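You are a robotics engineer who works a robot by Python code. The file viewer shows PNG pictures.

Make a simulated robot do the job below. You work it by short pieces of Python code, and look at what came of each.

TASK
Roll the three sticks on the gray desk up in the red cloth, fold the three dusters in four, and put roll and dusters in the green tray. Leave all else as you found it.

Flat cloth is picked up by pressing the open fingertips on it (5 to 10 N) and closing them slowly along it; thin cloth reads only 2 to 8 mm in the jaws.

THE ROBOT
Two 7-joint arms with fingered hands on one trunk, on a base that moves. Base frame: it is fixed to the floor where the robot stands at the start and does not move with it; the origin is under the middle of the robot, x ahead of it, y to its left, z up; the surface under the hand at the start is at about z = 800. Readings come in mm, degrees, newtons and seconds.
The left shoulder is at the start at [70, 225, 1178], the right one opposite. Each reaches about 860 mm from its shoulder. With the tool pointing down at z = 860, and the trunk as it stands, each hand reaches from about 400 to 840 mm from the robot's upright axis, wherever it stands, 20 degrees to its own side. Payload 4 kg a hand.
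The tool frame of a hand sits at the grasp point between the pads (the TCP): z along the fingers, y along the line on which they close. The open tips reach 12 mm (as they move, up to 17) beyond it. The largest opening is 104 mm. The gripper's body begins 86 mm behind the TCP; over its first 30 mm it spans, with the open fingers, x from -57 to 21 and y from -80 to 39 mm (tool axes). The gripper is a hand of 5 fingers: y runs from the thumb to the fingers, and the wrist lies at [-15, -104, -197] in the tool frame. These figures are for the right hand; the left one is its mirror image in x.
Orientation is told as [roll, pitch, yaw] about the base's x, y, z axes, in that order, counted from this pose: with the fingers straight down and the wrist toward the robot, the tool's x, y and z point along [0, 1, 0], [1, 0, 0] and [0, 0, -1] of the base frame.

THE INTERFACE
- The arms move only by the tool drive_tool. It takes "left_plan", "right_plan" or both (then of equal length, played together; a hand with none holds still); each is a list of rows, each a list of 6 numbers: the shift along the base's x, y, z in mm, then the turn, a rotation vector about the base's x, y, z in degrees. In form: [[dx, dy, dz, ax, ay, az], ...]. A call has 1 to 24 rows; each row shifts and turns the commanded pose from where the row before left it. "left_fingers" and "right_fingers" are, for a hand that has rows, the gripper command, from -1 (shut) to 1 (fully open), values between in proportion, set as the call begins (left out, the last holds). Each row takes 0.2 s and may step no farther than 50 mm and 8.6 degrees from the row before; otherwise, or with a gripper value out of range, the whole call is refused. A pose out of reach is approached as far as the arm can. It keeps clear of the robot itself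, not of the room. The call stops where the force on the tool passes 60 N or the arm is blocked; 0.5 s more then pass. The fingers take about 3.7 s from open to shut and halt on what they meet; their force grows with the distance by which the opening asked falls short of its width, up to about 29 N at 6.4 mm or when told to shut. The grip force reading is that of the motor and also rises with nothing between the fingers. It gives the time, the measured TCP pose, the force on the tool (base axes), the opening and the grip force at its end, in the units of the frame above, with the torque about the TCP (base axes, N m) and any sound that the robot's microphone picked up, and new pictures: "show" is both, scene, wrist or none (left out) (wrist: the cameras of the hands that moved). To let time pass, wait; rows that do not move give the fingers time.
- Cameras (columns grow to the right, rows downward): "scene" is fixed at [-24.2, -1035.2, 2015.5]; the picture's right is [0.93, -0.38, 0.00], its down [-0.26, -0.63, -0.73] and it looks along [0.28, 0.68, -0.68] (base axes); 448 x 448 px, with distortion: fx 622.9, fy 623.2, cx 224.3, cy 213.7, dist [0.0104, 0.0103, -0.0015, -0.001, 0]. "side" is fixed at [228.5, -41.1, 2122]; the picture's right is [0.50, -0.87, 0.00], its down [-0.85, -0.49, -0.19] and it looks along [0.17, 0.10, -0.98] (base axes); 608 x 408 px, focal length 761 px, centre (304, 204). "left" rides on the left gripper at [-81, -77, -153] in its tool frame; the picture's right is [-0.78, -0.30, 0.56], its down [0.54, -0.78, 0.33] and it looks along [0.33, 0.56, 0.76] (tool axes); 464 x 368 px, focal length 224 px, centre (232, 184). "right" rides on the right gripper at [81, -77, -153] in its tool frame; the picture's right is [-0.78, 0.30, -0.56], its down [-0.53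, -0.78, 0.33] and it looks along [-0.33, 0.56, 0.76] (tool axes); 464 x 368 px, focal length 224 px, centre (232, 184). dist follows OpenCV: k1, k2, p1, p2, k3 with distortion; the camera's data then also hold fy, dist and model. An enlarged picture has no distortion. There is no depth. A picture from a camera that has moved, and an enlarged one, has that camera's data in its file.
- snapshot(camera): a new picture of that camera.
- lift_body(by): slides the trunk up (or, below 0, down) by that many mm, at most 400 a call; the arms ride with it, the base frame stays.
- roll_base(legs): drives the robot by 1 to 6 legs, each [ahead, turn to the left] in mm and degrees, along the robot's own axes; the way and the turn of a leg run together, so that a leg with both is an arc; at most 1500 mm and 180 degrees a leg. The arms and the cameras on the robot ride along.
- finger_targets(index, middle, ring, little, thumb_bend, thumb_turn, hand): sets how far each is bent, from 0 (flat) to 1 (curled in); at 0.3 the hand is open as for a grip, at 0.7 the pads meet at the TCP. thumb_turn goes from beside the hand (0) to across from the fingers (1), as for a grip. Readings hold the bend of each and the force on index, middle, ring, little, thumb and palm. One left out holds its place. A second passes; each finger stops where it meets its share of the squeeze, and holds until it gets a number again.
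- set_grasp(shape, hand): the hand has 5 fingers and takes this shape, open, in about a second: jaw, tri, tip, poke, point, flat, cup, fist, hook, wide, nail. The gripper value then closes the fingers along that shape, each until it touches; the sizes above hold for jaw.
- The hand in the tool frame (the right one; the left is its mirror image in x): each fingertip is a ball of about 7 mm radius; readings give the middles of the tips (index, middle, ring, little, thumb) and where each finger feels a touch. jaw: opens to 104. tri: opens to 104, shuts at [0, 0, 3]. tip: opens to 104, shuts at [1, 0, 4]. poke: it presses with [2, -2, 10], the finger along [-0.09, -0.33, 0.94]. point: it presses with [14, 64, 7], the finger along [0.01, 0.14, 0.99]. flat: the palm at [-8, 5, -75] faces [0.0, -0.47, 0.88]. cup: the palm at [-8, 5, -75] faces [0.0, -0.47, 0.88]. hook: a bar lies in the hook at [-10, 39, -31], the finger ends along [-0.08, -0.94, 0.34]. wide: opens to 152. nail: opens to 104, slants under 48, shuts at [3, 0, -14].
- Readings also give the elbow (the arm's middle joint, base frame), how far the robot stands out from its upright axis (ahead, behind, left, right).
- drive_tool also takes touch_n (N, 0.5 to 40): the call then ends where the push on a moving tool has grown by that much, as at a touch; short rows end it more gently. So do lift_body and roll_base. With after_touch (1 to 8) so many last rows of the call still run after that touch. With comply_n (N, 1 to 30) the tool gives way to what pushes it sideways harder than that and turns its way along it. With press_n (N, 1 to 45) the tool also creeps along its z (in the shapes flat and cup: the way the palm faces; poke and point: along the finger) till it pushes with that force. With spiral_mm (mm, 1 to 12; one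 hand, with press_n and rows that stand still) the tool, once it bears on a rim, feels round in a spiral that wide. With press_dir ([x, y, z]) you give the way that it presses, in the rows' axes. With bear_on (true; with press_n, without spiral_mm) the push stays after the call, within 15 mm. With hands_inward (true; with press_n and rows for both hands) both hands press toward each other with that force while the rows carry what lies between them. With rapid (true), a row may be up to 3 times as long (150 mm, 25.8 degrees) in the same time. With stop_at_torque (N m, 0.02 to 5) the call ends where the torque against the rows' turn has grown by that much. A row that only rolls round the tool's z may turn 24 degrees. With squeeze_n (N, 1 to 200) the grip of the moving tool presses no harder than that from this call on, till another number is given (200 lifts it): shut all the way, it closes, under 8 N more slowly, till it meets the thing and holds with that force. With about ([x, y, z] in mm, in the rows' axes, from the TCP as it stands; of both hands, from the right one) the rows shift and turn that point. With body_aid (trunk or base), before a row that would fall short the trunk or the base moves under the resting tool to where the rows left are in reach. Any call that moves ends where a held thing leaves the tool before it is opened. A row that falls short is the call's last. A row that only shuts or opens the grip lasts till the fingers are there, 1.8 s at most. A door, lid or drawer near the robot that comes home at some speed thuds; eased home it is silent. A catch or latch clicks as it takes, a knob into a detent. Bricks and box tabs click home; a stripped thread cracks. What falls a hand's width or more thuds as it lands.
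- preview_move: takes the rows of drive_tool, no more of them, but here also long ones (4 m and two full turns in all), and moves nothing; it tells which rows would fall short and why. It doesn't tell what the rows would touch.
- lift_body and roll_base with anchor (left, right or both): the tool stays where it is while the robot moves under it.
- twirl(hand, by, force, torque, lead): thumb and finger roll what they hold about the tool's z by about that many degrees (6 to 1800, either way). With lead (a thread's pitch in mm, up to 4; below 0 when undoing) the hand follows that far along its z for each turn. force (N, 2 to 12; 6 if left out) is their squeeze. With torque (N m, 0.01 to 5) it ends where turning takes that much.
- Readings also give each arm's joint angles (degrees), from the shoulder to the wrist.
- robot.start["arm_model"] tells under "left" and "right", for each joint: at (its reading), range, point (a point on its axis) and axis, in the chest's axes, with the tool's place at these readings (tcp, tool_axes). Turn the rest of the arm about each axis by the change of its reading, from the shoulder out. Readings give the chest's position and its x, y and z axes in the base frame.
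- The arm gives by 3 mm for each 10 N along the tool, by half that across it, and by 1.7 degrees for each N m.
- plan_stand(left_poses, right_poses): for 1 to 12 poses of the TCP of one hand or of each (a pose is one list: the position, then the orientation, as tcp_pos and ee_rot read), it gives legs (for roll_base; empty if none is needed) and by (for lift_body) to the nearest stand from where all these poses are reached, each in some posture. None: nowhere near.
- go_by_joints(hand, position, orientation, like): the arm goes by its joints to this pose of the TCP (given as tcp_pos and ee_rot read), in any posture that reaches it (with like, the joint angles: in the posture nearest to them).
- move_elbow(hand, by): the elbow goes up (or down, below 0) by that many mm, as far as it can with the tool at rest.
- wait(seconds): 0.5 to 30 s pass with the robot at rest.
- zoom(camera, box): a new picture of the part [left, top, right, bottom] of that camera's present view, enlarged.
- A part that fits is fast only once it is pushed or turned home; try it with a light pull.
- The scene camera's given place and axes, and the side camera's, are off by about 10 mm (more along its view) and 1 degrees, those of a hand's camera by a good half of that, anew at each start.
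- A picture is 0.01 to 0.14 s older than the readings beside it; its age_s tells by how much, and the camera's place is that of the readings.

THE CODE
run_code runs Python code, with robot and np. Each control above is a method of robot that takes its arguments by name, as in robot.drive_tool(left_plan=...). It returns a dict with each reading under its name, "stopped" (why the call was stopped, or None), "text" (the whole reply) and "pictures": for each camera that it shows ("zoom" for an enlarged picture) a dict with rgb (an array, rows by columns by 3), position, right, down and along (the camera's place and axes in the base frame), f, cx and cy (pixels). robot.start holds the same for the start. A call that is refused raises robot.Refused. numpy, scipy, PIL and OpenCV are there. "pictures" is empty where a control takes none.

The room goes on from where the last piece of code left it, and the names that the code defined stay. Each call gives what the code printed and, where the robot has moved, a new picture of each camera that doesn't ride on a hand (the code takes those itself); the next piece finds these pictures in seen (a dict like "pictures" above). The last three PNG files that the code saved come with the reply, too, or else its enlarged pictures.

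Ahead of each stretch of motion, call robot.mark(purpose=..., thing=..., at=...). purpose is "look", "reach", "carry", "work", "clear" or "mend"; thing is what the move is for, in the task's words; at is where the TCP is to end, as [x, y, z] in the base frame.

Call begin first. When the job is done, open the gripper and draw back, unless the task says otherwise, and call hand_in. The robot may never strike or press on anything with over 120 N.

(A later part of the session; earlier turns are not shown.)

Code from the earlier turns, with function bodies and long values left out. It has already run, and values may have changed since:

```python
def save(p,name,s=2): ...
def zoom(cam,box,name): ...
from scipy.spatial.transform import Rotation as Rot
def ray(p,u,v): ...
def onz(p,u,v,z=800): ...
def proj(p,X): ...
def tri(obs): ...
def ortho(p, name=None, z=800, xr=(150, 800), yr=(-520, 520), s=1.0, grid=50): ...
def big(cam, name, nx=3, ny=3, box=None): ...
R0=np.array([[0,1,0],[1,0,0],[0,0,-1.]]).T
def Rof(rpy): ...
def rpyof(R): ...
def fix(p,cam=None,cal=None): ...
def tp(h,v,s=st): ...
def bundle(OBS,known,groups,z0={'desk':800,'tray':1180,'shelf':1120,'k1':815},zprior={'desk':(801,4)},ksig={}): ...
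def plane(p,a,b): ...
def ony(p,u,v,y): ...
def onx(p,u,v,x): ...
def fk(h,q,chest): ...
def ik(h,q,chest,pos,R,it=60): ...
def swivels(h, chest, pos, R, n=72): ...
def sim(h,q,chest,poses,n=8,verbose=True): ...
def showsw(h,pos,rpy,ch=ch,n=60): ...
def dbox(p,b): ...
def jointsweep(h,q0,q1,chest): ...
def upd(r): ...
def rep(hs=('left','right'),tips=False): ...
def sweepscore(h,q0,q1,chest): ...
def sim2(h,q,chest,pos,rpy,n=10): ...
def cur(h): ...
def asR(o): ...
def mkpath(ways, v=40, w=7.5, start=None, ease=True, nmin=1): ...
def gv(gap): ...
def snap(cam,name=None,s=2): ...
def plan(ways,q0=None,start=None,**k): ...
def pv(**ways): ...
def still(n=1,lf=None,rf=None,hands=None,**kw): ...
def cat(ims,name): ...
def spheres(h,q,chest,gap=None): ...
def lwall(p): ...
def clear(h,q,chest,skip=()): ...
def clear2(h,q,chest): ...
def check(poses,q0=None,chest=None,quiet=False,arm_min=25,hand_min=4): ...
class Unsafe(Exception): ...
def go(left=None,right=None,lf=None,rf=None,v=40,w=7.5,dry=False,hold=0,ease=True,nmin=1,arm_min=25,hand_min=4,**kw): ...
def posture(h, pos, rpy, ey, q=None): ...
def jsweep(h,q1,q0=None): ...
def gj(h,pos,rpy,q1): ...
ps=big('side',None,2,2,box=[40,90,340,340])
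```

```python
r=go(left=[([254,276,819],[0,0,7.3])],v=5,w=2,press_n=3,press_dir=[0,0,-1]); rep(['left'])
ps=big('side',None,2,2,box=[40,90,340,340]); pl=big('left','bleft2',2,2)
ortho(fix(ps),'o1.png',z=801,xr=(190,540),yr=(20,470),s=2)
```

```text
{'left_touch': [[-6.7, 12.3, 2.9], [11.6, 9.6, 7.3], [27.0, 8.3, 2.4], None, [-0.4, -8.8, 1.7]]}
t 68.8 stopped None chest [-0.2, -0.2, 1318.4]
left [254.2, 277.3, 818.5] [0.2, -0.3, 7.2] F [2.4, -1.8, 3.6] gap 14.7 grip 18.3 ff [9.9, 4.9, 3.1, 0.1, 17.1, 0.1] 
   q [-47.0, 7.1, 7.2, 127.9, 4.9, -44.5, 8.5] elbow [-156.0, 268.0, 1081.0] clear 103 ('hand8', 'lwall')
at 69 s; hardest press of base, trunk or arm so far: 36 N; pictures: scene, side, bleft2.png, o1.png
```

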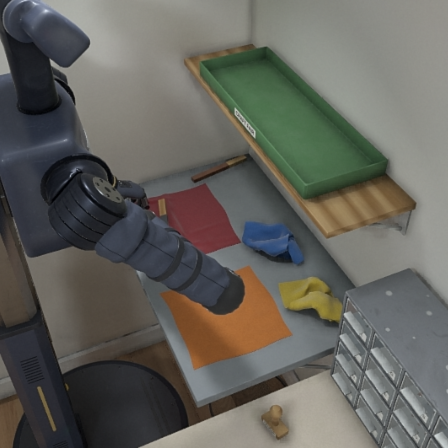

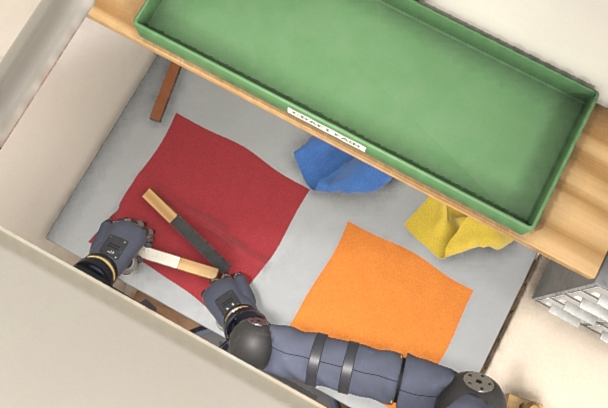

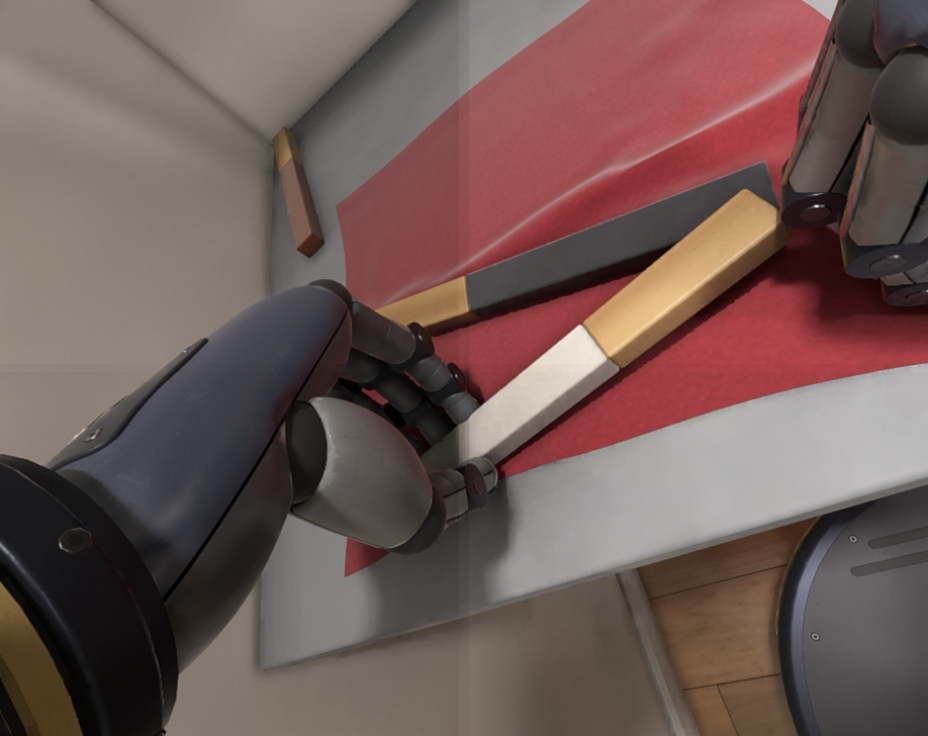

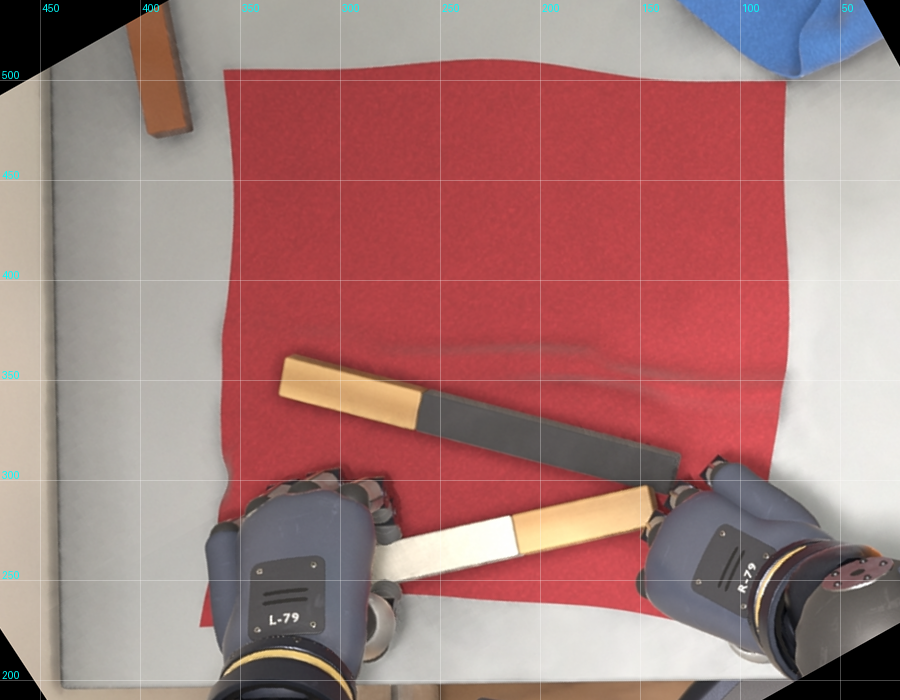

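```python
def px(p,x,y,z): return (p,)+tuple(proj(p,[x,y,z]))
fpl,fp=fix(pl),fix(ps)
print(tri([(fpl,745,189),px(fp,297,146,801)]),tri([(fpl,582,324),px(fp,282,214,801)]))
WL=[([256,277,842],[0,0,7]),([350,268,850],[2,0,0]),([410,260,832],[3.5,0,-6])]
WR=[([238,88,840],[0,8,64]),([270,30,875],[0,4,52]),([330,-30,880],[0,0,40])]
go(left=WL,right=WR,dry=True)
```

```text
(array([296.1, 143. , 825.2]), [0.6, 0.6]) (array([281.2, 210.8, 820.9]), [0.7, 0.7])
 chk left 7 rows q [-16.  16.  -2. 115.  10. -61.   2.] elbow [  -1.  313. 1008.] err 0.0 margin 12 arm 63 ('fore0.0', 'lwall') hand 67 ('hand10', 'desk')
 chk right 7 rows q [ 45.  39. -97. 126.   8. -63.  62.] elbow [ 258. -416. 1125.] err 0.0 margin 18 arm 149 ('fore0.0', 'shelf') hand 76 ('hand10', 'desk')
7 rows; every row is in reach
at 69 s; hardest press of base, trunk or arm so far: 36 N; pictures: scene, side
```

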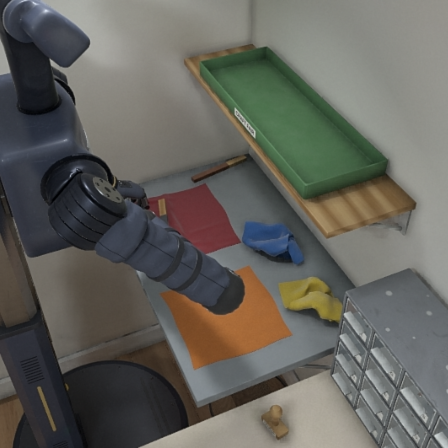

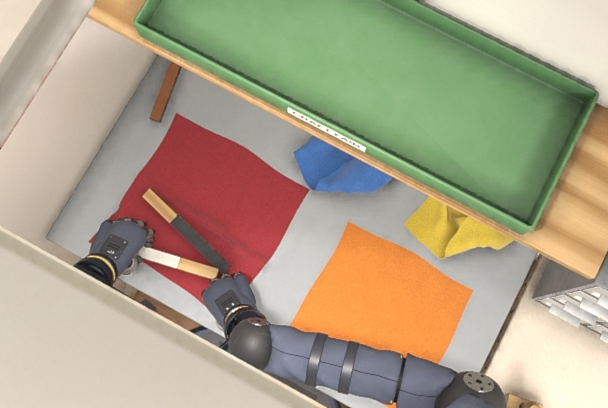

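```python
robot.mark(purpose='carry',thing='silver stick onto the red cloth',at=[410,260,820])
r=go(left=WL,right=WR,v=32); rep()
ps=big('side',None,2,2,box=[40,90,340,340]); pl=big('left','bleft2',2,2)
a=ortho(fix(pl),None,z=831,xr=(250,540),yr=(50,400),s=2); b=ortho(fix(ps),None,z=831,xr=(250,540),yr=(50,400),s=2)
cat([a,b],'o1.png')
```

```text
{'left_touch': [[-6.1, 12.2, 3.4], [11.3, 9.5, 6.8], [27.6, 8.8, 2.2], None, [-0.8, -9.3, 2.5]]}
t 71.2 stopped None chest [0.1, -0.1, 1319.4]
left [408.8, 259.5, 830.2] [3.4, 0.1, -6.0] F [-0.3, -0.6, 0.3] gap 14.5 grip 17.8 ff [10.2, 4.2, 2.3, 0.0, 16.4, 0.1] 
   q [-16.4, 19.6, -4.7, 115.1, 9.9, -59.6, 6.8] elbow [1.0, 334.0, 1015.0] clear 42 ('fore0.0', 'lwall')
right [330.7, -30.1, 879.8] [0.1, -0.1, 40.0] F [1.3, 0.6, 1.9] gap 31.6 grip 0.1 ff [0.0, 0.1, 0.0, 0.0, 0.0, 0.1] 
   q [44.4, 38.7, -96.9, 125.5, 8.0, -62.9, 61.5] elbow [257.0, -416.0, 1125.0] clear 177 ('fore0.2', 'shelf')
at 71 s; hardest press of base, trunk or arm so far: 36 N; pictures: scene, side, bleft2.png, o1.png
```

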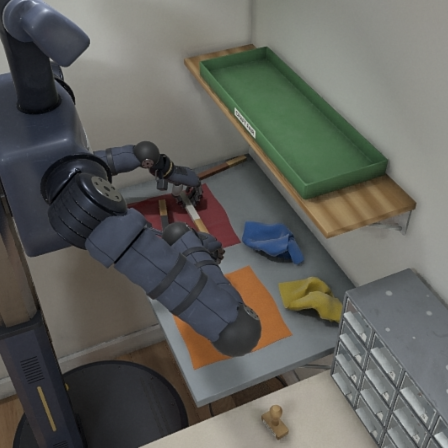

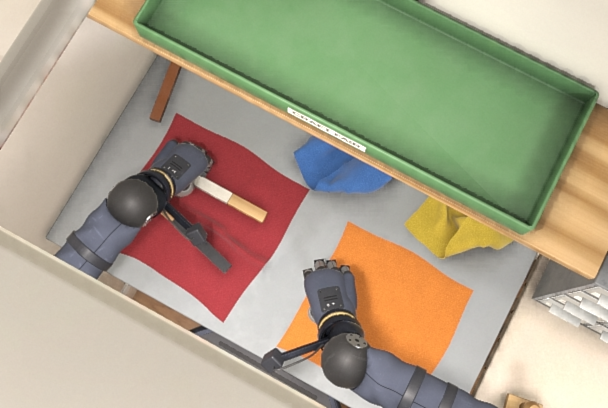

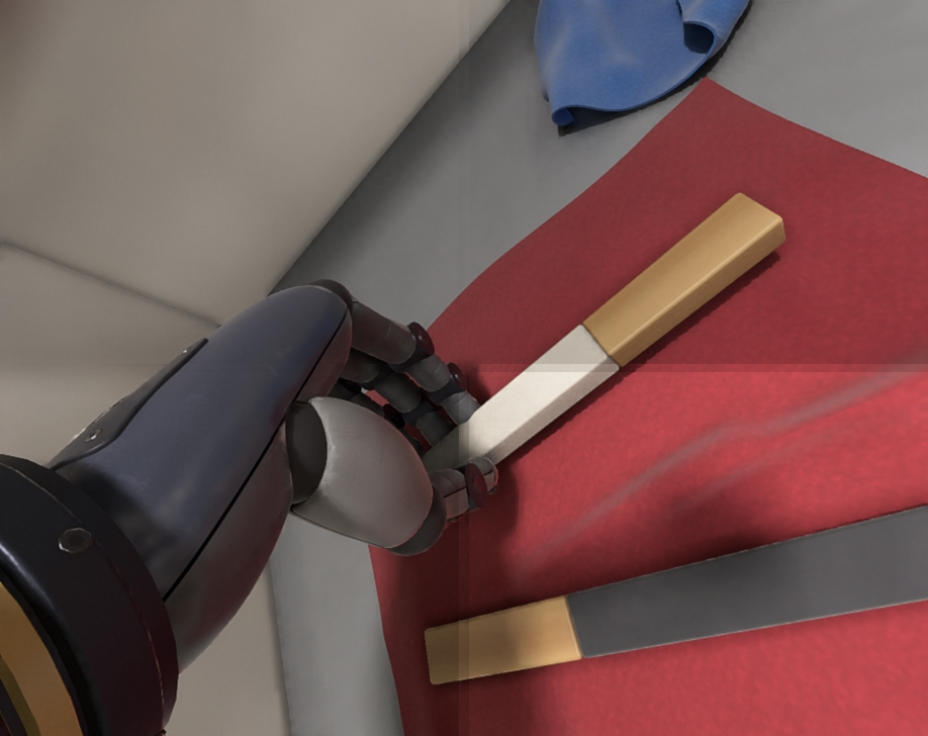

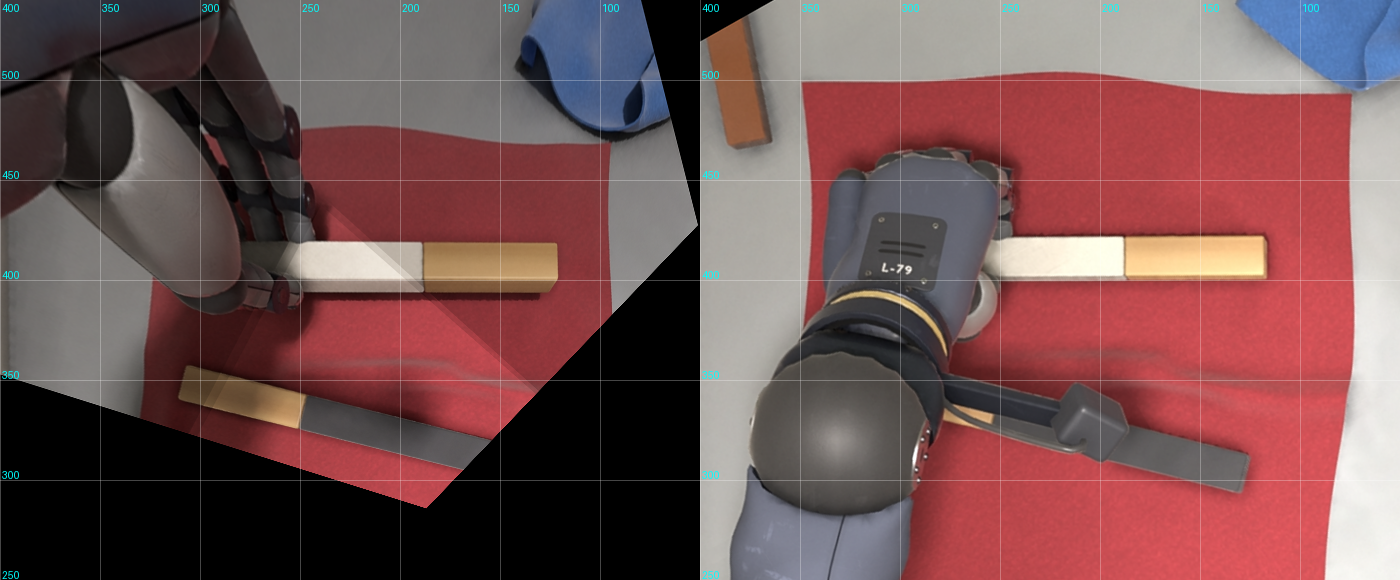

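```python
r=go(left=[([409,259.5,819.8],[3.5,0,-6])],nmin=2,ease=False)
robot.mark(purpose='clear',thing='silver stick',at=[405,258,845])
r=still(1,lf=gv(33)); rep(['left'],tips=True)
ps=big('side',None,2,2,box=[40,90,340,340]); pl=big('left','bleft2',2,2)
a=ortho(fix(pl),None,z=814,xr=(250,540),yr=(50,400),s=2); b=ortho(fix(ps),None,z=814,xr=(250,540),yr=(50,400),s=2)
cat([a,b],'o1.png')
```

```text
{'left_touch': [[-5.2, 13.8, 2.3], [10.6, 10.0, 5.5], [27.0, 8.6, 1.8], None, [-1.1, -8.5, 2.6]]}
{'left_mean force': [-0.32, -0.47, 0.92], 'right_mean force': [1.23, 0.64, 1.92], 'hardest press of base, trunk or arm so far': '36 N', 'stops so far': 1}
t 73.3 stopped None chest [0.1, 0.0, 1319.3]
left [409.1, 259.5, 819.9] [3.3, 0.0, -6.0] F [-0.3, -0.5, 1.0] gap 33.8 grip 0.0 ff [0.0, 0.0, 0.1, 0.1, 0.1, 0.0] 
   q [-16.5, 19.2, -4.9, 113.3, 9.6, -57.7, 6.6] elbow [0.0, 332.0, 1015.0] clear 44 ('fore0.0', 'lwall')
   tips [[-5.6, 23.3, 4.0], [10.9, 23.9, 4.0], [27.5, 23.9, 0.1], [41.8, 26.1, -12.1], [-0.9, -23.9, 3.2]] bend [0.57, 0.57, 0.57, 0.57, 0.56, 1.0]
at 73 s; hardest press of base, trunk or arm so far: 36 N; pictures: scene, side, bleft2.png, o1.png
```

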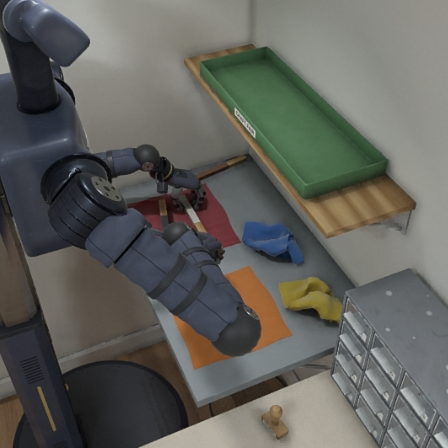

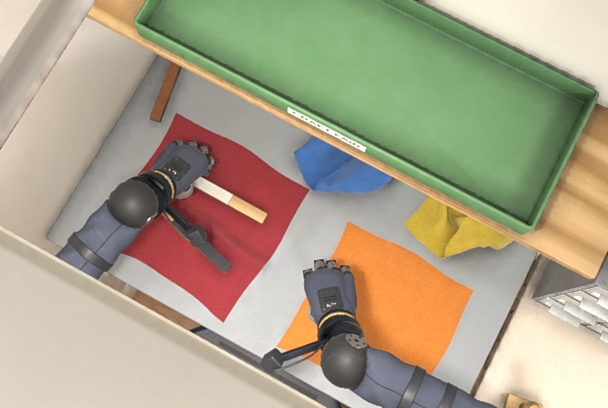

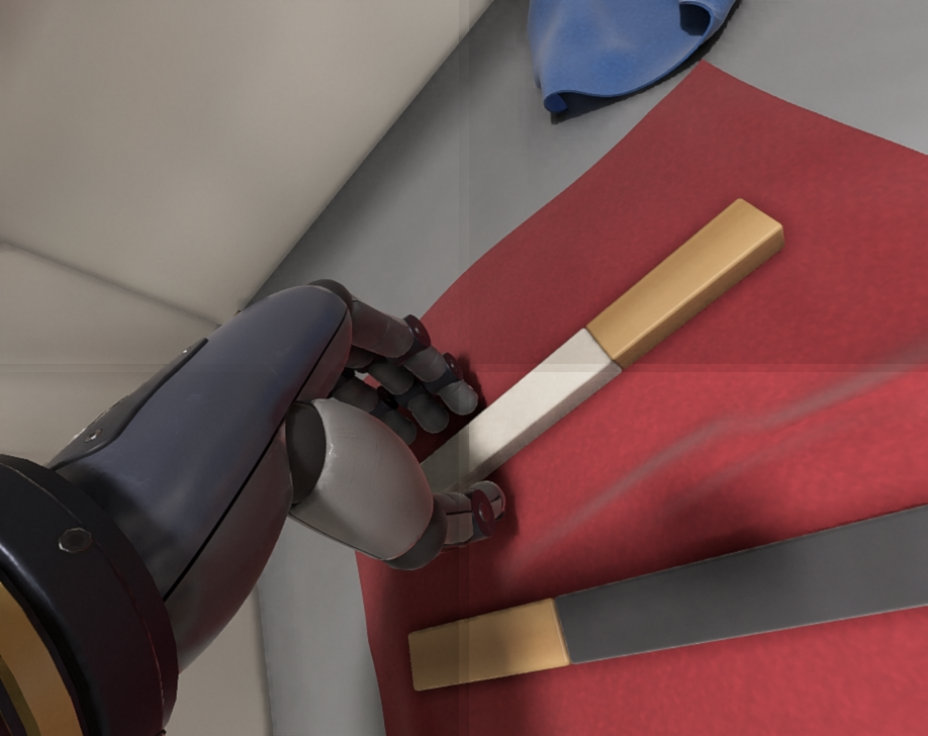

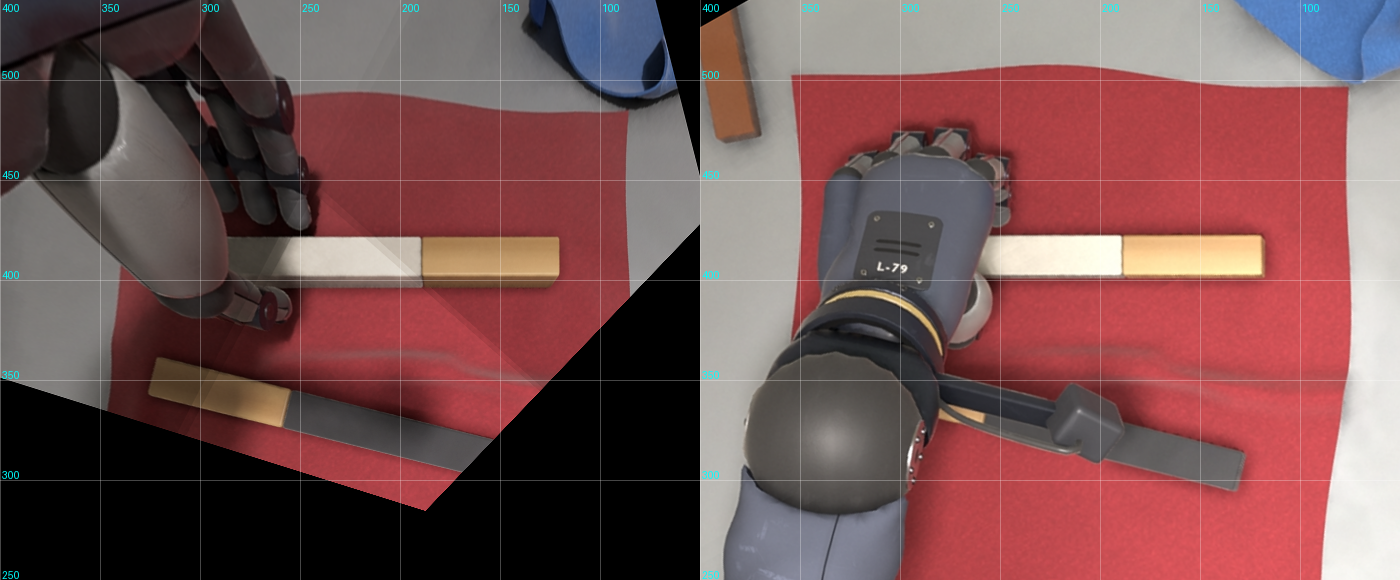

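```python
robot.mark(purpose='reach',thing='black stick',at=[337,262,816])
r=go(left=[([407,259.5,838],[2.5,0,-6])],nmin=2,ease=False)
q1,e=posture('left',[337,262,834],[0,0,-14],295); a,b=jsweep('left',q1)
if a>25 and b>5 and e<1:
    r=gj('left',[337,262,834],[0,0,-14],q1); rep(['left'])
    ps=big('side',None,2,2,box=[40,90,340,340]); pl=big('left','bleft2',2,2)
    a=ortho(fix(pl),None,z=814,xr=(250,540),yr=(50,400),s=2); b=ortho(fix(ps),None,z=814,xr=(250,540),yr=(50,400),s=2)
    cat([a,b],'o1.png')
```

```text
jsweep left [-29.  12.   8. 123.  24. -58. -17.] elbow [ -71.  295. 1029.] arm 40 ('fore0.0', 'lwall') hand 69 ('hand10', 'desk') mid [372. 258. 834.] zmin 834.0
t 75.2 stopped None chest [0.6, 0.2, 1318.2]
left [337.7, 262.2, 833.7] [0.0, -0.1, -14.0] F [0.9, 0.4, -1.5] gap 34.0 grip 0.1 ff [0.0, 0.0, 0.0, 0.0, 0.1, 0.0] 
   q [-29.5, 12.1, 8.0, 122.8, 24.4, -58.1, -16.6] elbow [-72.0, 297.0, 1028.0] clear 78 ('fore0.0', 'lwall')
at 75 s; hardest press of base, trunk or arm so far: 36 N; pictures: scene, side, bleft2.png, o1.png
```

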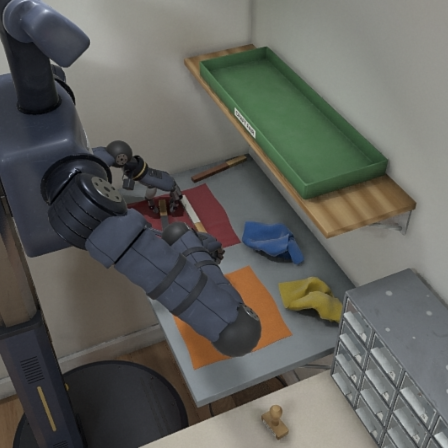

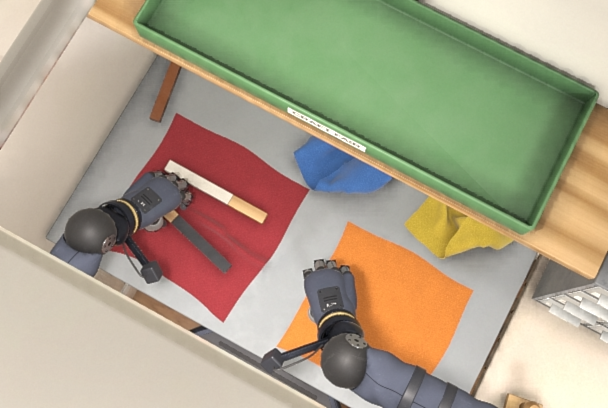

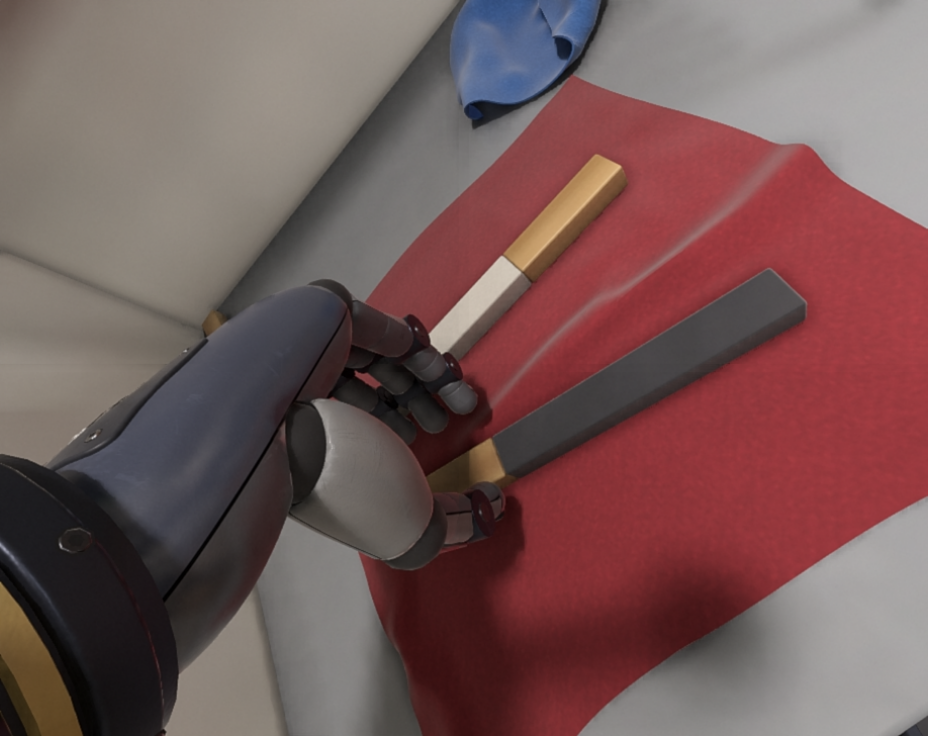

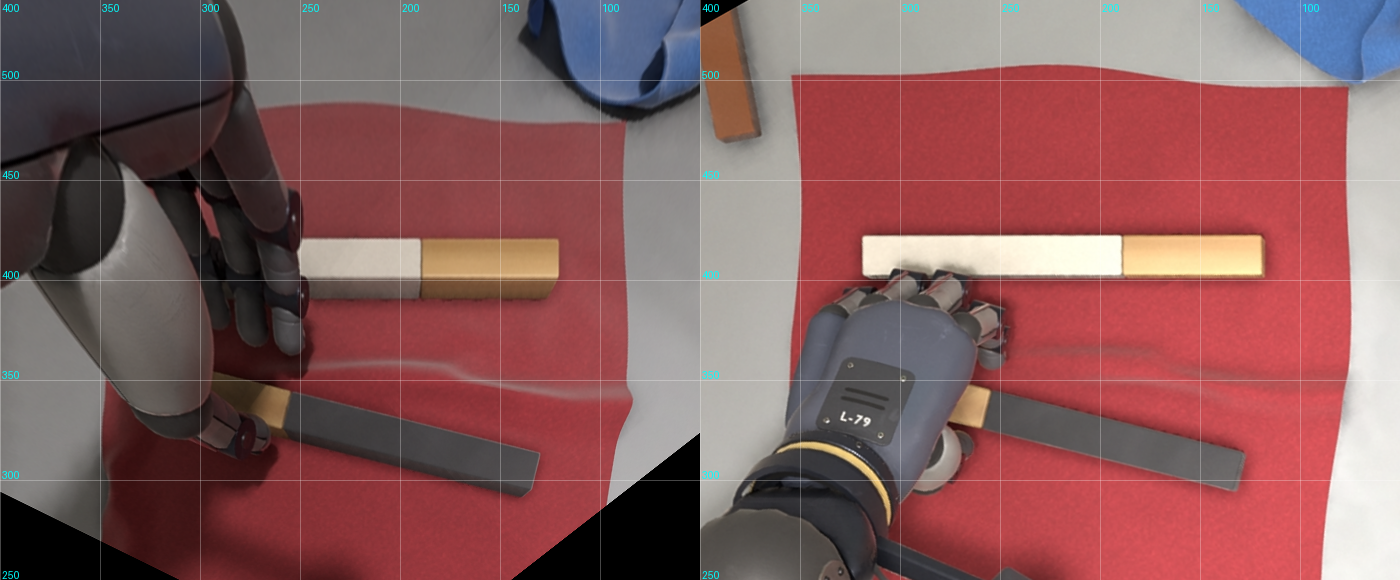

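```python
r=go(left=[([340,274,828],[0,0,-14]),([340,274,815.8],[0,0,-14])],v=10)
r=still(1,lf=-1,squeeze_n=18); rep(['left'],tips=True)
pl=big('left','bleft2',2,2)
```

```text
{'left_mean force': [0.96, 0.86, 0.85], 'left_touch': [[-6.2, 8.7, 3.4], [11.5, 8.6, 4.0], [27.6, 6.6, 1.6], None, [-1.0, -11.5, 3.0]], 'right_mean force': [1.38, 0.6, 1.87], 'hardest press of base, trunk or arm so far': '36 N', 'stops so far': 1}
t 78.1 stopped None chest [0.0, -0.0, 1318.2]
left [339.6, 274.0, 816.4] [0.0, -0.1, -14.0] F [0.8, 1.0, 1.3] gap 13.0 grip 17.7 ff [10.3, 4.8, 1.8, 0.0, 17.2, 0.0] 
   q [-29.1, 13.4, 8.4, 118.8, 26.5, -55.0, -18.0] elbow [-69.0, 304.0, 1029.0] clear 71 ('fore0.0', 'lwall')
   tips [[-6.2, 14.2, 3.8], [11.3, 12.7, 3.5], [27.0, 11.8, -0.1], [43.4, 8.8, -12.5], [-0.6, -15.5, 2.8]] bend [0.64, 0.66, 0.67, 0.7, 0.63, 1.0]
at 78 s; hardest press of base, trunk or arm so far: 36 N; pictures: scene, side, bleft2.png
```

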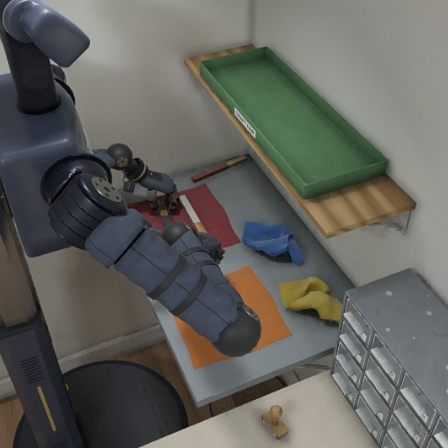

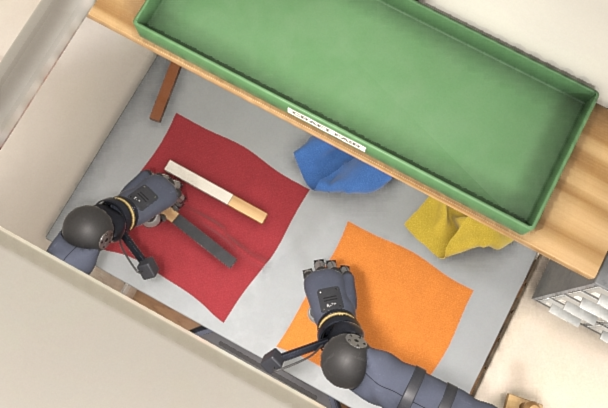

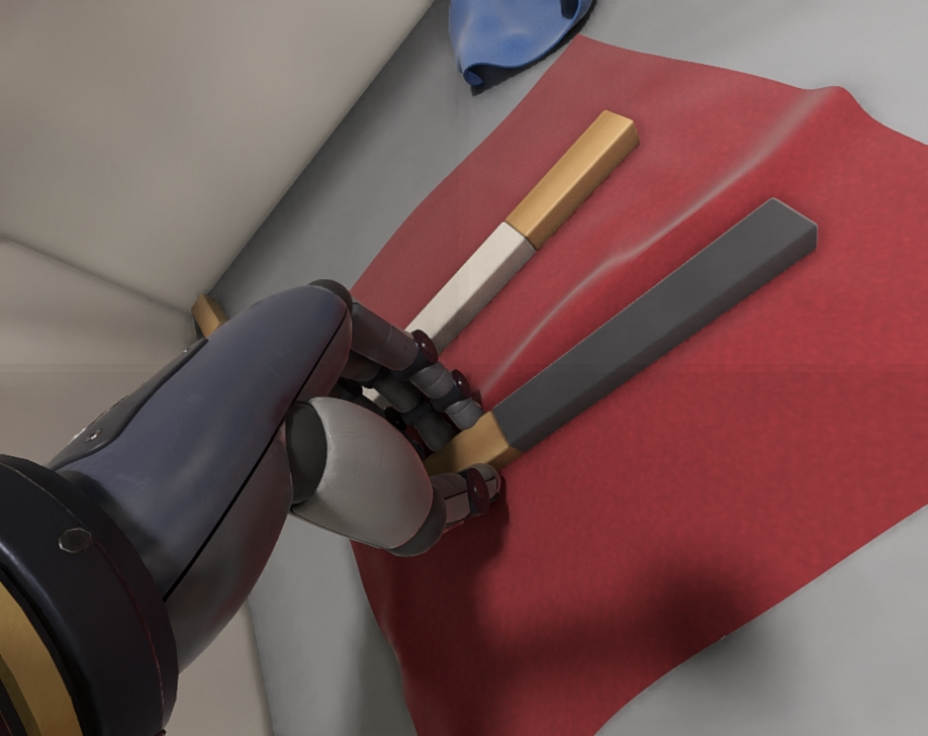

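```python
def RR(*steps):
    # turns about base axes, applied in order, from the fingers-down pose
    R=R0.copy()
    for ax,a in steps: R=Rot.from_euler(ax,a,degrees=True).as_matrix()@R
    return R
robot.mark(purpose='carry',thing='black stick beside the silver one',at=[387,268,823])
r=go(left=[([343,273,836],[0,-3,-12]),([384,268,834],RR(('z',-3.5),('y',-20)))],v=20); rep(['left'])
ps=big('side',None,2,2,box=[40,90,340,340]); pl=big('left','bleft2',2,2)
a=ortho(fix(pl),None,z=831,xr=(250,540),yr=(50,400),s=2); b=ortho(fix(ps),None,z=831,xr=(250,540),yr=(50,400),s=2)
cat([a,b],'o1.png')
```

```text
{'left_touch': [[-7.3, 9.7, 4.7], [10.3, 7.8, 3.7], [27.2, 6.0, 1.9], None, [-0.9, -12.7, 3.3]]}
t 79.6 stopped None chest [0.2, -0.1, 1318.1]
left [383.9, 267.3, 834.0] [1.2, -19.7, -3.7] F [0.1, 0.1, -2.2] gap 12.8 grip 18.0 ff [10.8, 4.7, 2.2, 0.0, 17.8, 0.0] 
   q [-32.4, 10.3, 5.0, 116.5, 15.6, -27.9, -6.4] elbow [-87.0, 286.0, 1034.0] clear 89 ('fore0.0', 'lwall')
at 80 s; hardest press of base, trunk or arm so far: 36 N; pictures: scene, side, bleft2.png, o1.png
```

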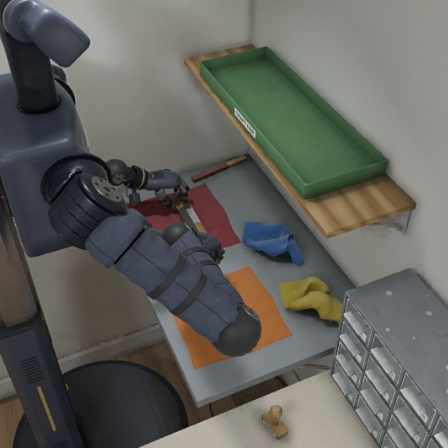

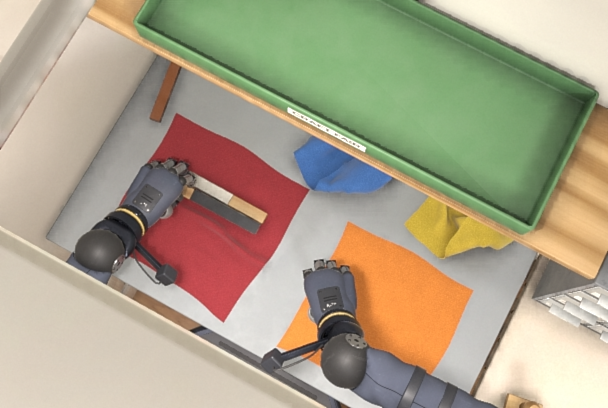

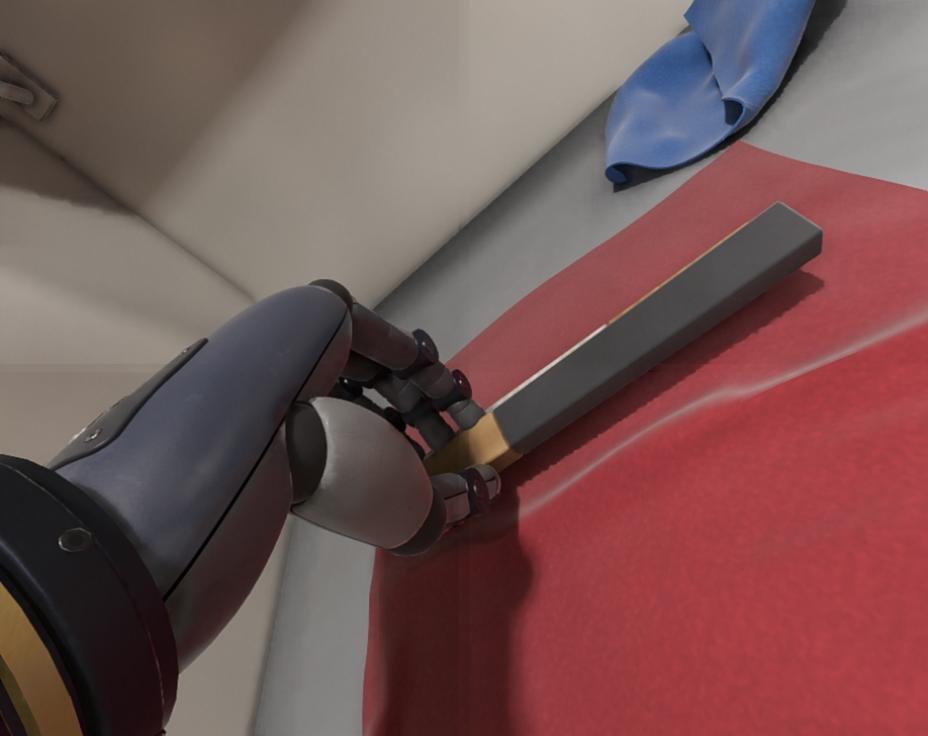

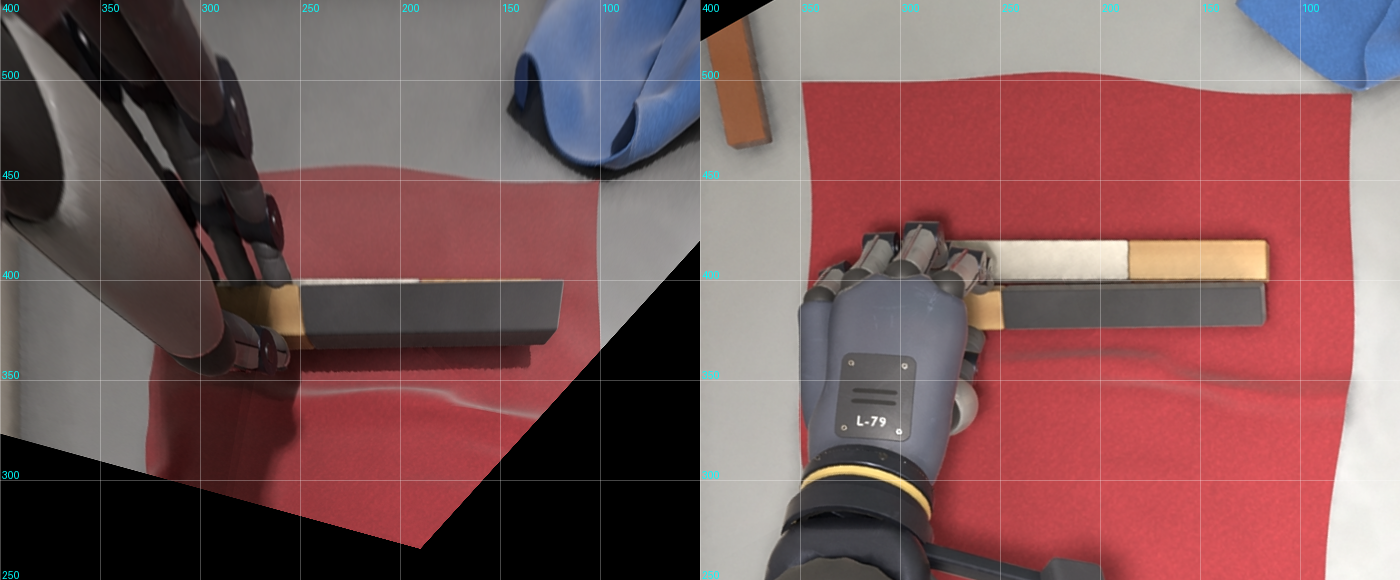

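```python
r=go(left=[([385.3,268.5,823.3],RR(('z',-4.0),('y',-20)))],nmin=2,ease=False)
robot.mark(purpose='clear',thing='black stick',at=[385,270,850])
r=still(1,lf=gv(27)); rep(['left'],tips=True)
ps=big('side',None,2,2,box=[40,90,340,340]); pl=big('left','bleft2',2,2)
a=ortho(fix(pl),None,z=814,xr=(250,540),yr=(50,400),s=2); b=ortho(fix(ps),None,z=814,xr=(250,540),yr=(50,400),s=2)
cat([a,b],'o1.png')
```

```text
{'left_touch': [[-4.8, 9.0, 3.1], [10.6, 7.7, 4.4], [27.4, 6.1, 1.7], None, [-0.3, -11.4, 3.5]]}
{'left_mean force': [0.31, 0.17, -2.06], 'right_mean force': [1.27, 0.81, 1.64], 'hardest press of base, trunk or arm so far': '36 N', 'stops so far': 1}
t 81.8 stopped None chest [0.1, -0.0, 1318.2]
left [385.0, 269.4, 823.3] [1.6, -20.3, -4.3] F [0.2, 0.2, -2.0] gap 26.8 grip 0.1 ff [0.0, 0.0, 0.0, 0.1, 0.0, 0.1] 
   q [-32.1, 11.2, 4.4, 114.0, 16.3, -25.1, -7.0] elbow [-85.0, 290.0, 1034.0] clear 84 ('fore0.0', 'lwall')
   tips [[-6.0, 20.3, 3.7], [10.9, 21.3, 4.8], [28.1, 20.8, 0.2], [41.6, 23.5, -11.6], [-0.2, -21.2, 3.1]] bend [0.6, 0.59, 0.59, 0.6, 0.6, 1.0]
at 82 s; hardest press of base, trunk or arm so far: 36 N; pictures: scene, side, bleft2.png, o1.png
```

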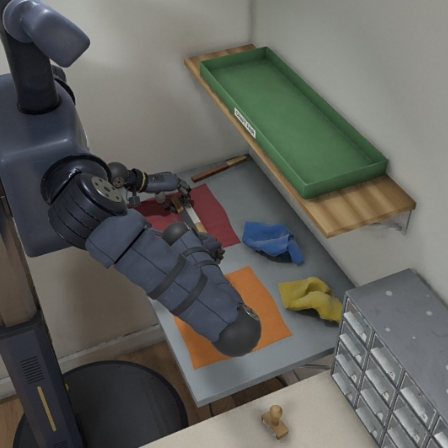

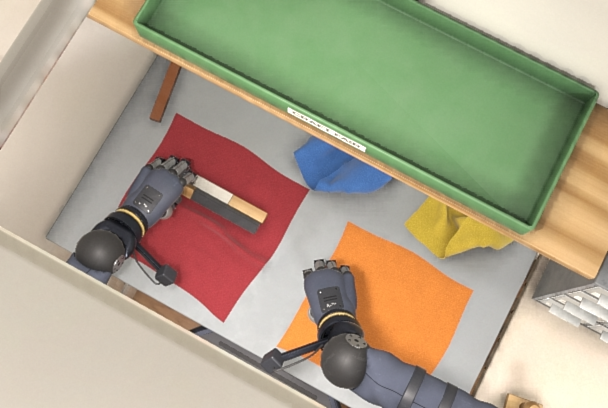

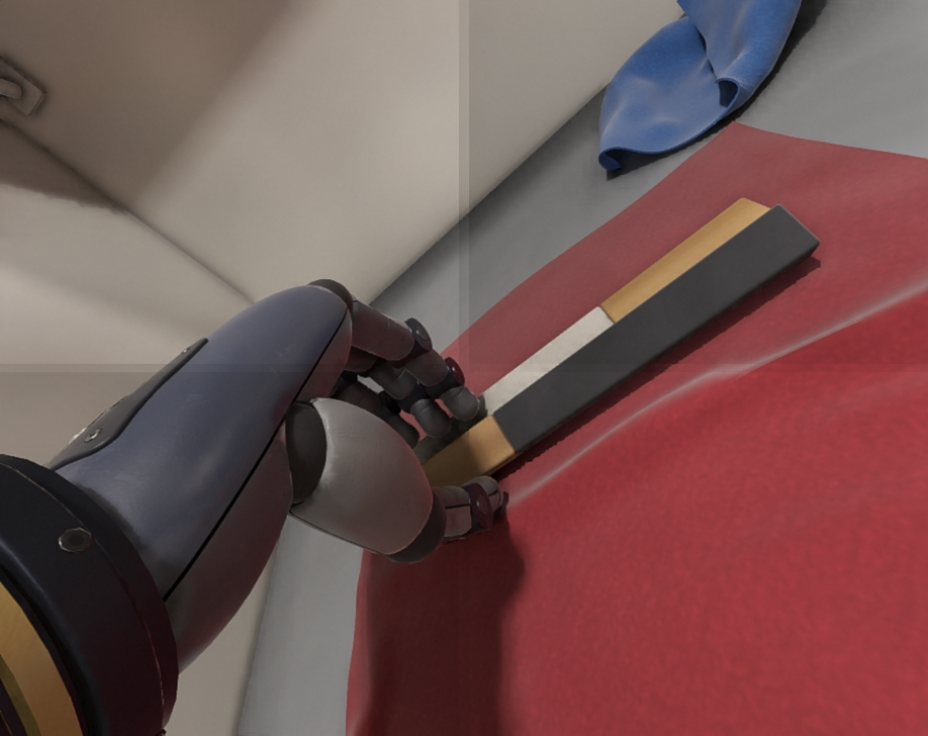

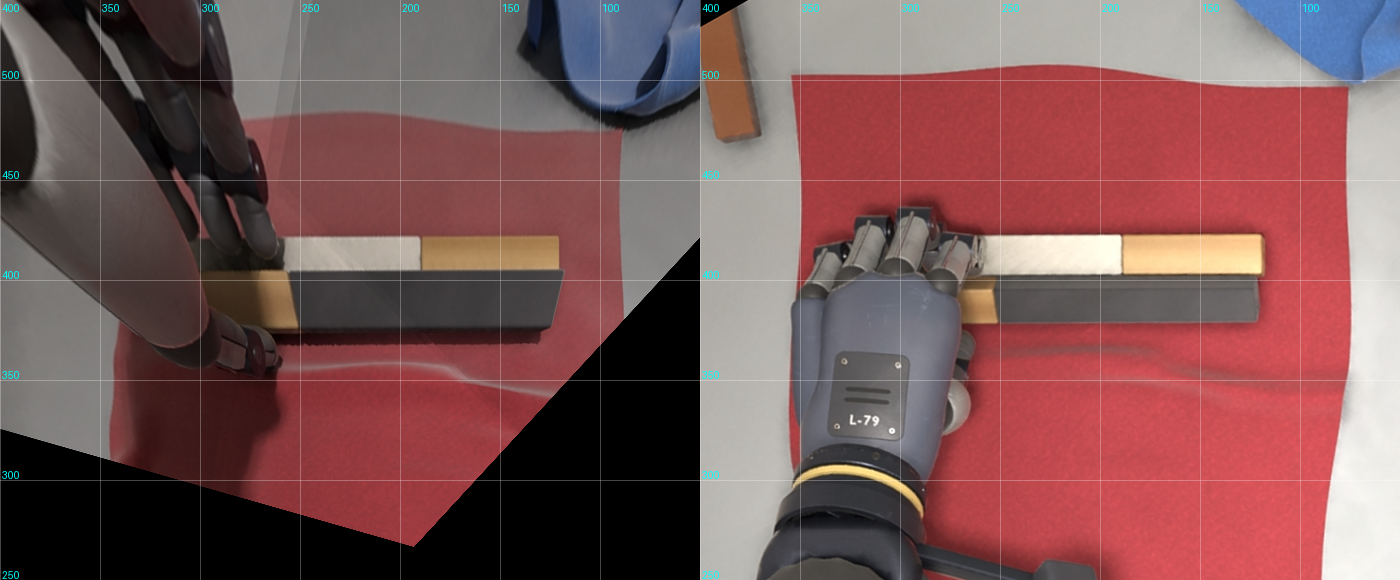

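```python
def lwall(p): return 440.5+0.022*(p[0]-300)-p[1]
robot.mark(purpose='reach',thing='brown stick',at=[520,391,814])
WL=[([385,270,848],[0,-14,2]),([460,320,865],[0,-3,55]),([519,380,845],[0,0,100.3])]
if go(left=WL,dry=True):
    r=go(left=WL,lf=gv(30)); rep(['left'],tips=True)
    ps=big('side',None,2,2,box=[40,40,340,290]); pl=big('left','bleft2',2,2)
    a=ortho(fix(pl),None,z=813.4,xr=(350,700),yr=(280,480),s=2.5); b=ortho(fix(ps),None,z=813.4,xr=(350,700),yr=(100,480),s=2.5)
    cat([a,b],'o1.png')
```

```text
chk left 16 rows q [ 30. -17.  35.  75. -65. -82.  75.] elbow [ 242.  141. 1049.] err 0.0 margin 0 arm 78 ('fore0.8', 'shelf') hand 14 ('hand5', 'lwall')
16 rows; every row is in reach
t 85.3 stopped None chest [0.2, -0.0, 1318.4]
left [519.3, 379.5, 844.9] [0.0, 0.1, 100.2] F [-1.5, -1.4, 0.4] gap 30.1 grip 0.0 ff [0.0, 0.1, 0.0, 0.1, 0.0, 0.0] 
   q [22.3, 4.8, 2.4, 74.9, -33.7, -99.9, 90.8] elbow [213.0, 253.0, 1022.0] clear 14 ('hand5', 'lwall')
   tips [[-5.7, 21.9, 3.8], [11.3, 22.1, 4.4], [28.6, 22.2, -0.2], [41.8, 24.5, -11.7], [-0.6, -23.2, 3.6]] bend [0.59, 0.58, 0.59, 0.58, 0.59, 1.0]
at 85 s; hardest press of base, trunk or arm so far: 36 N; pictures: scene, side, bleft2.png, o1.png
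```

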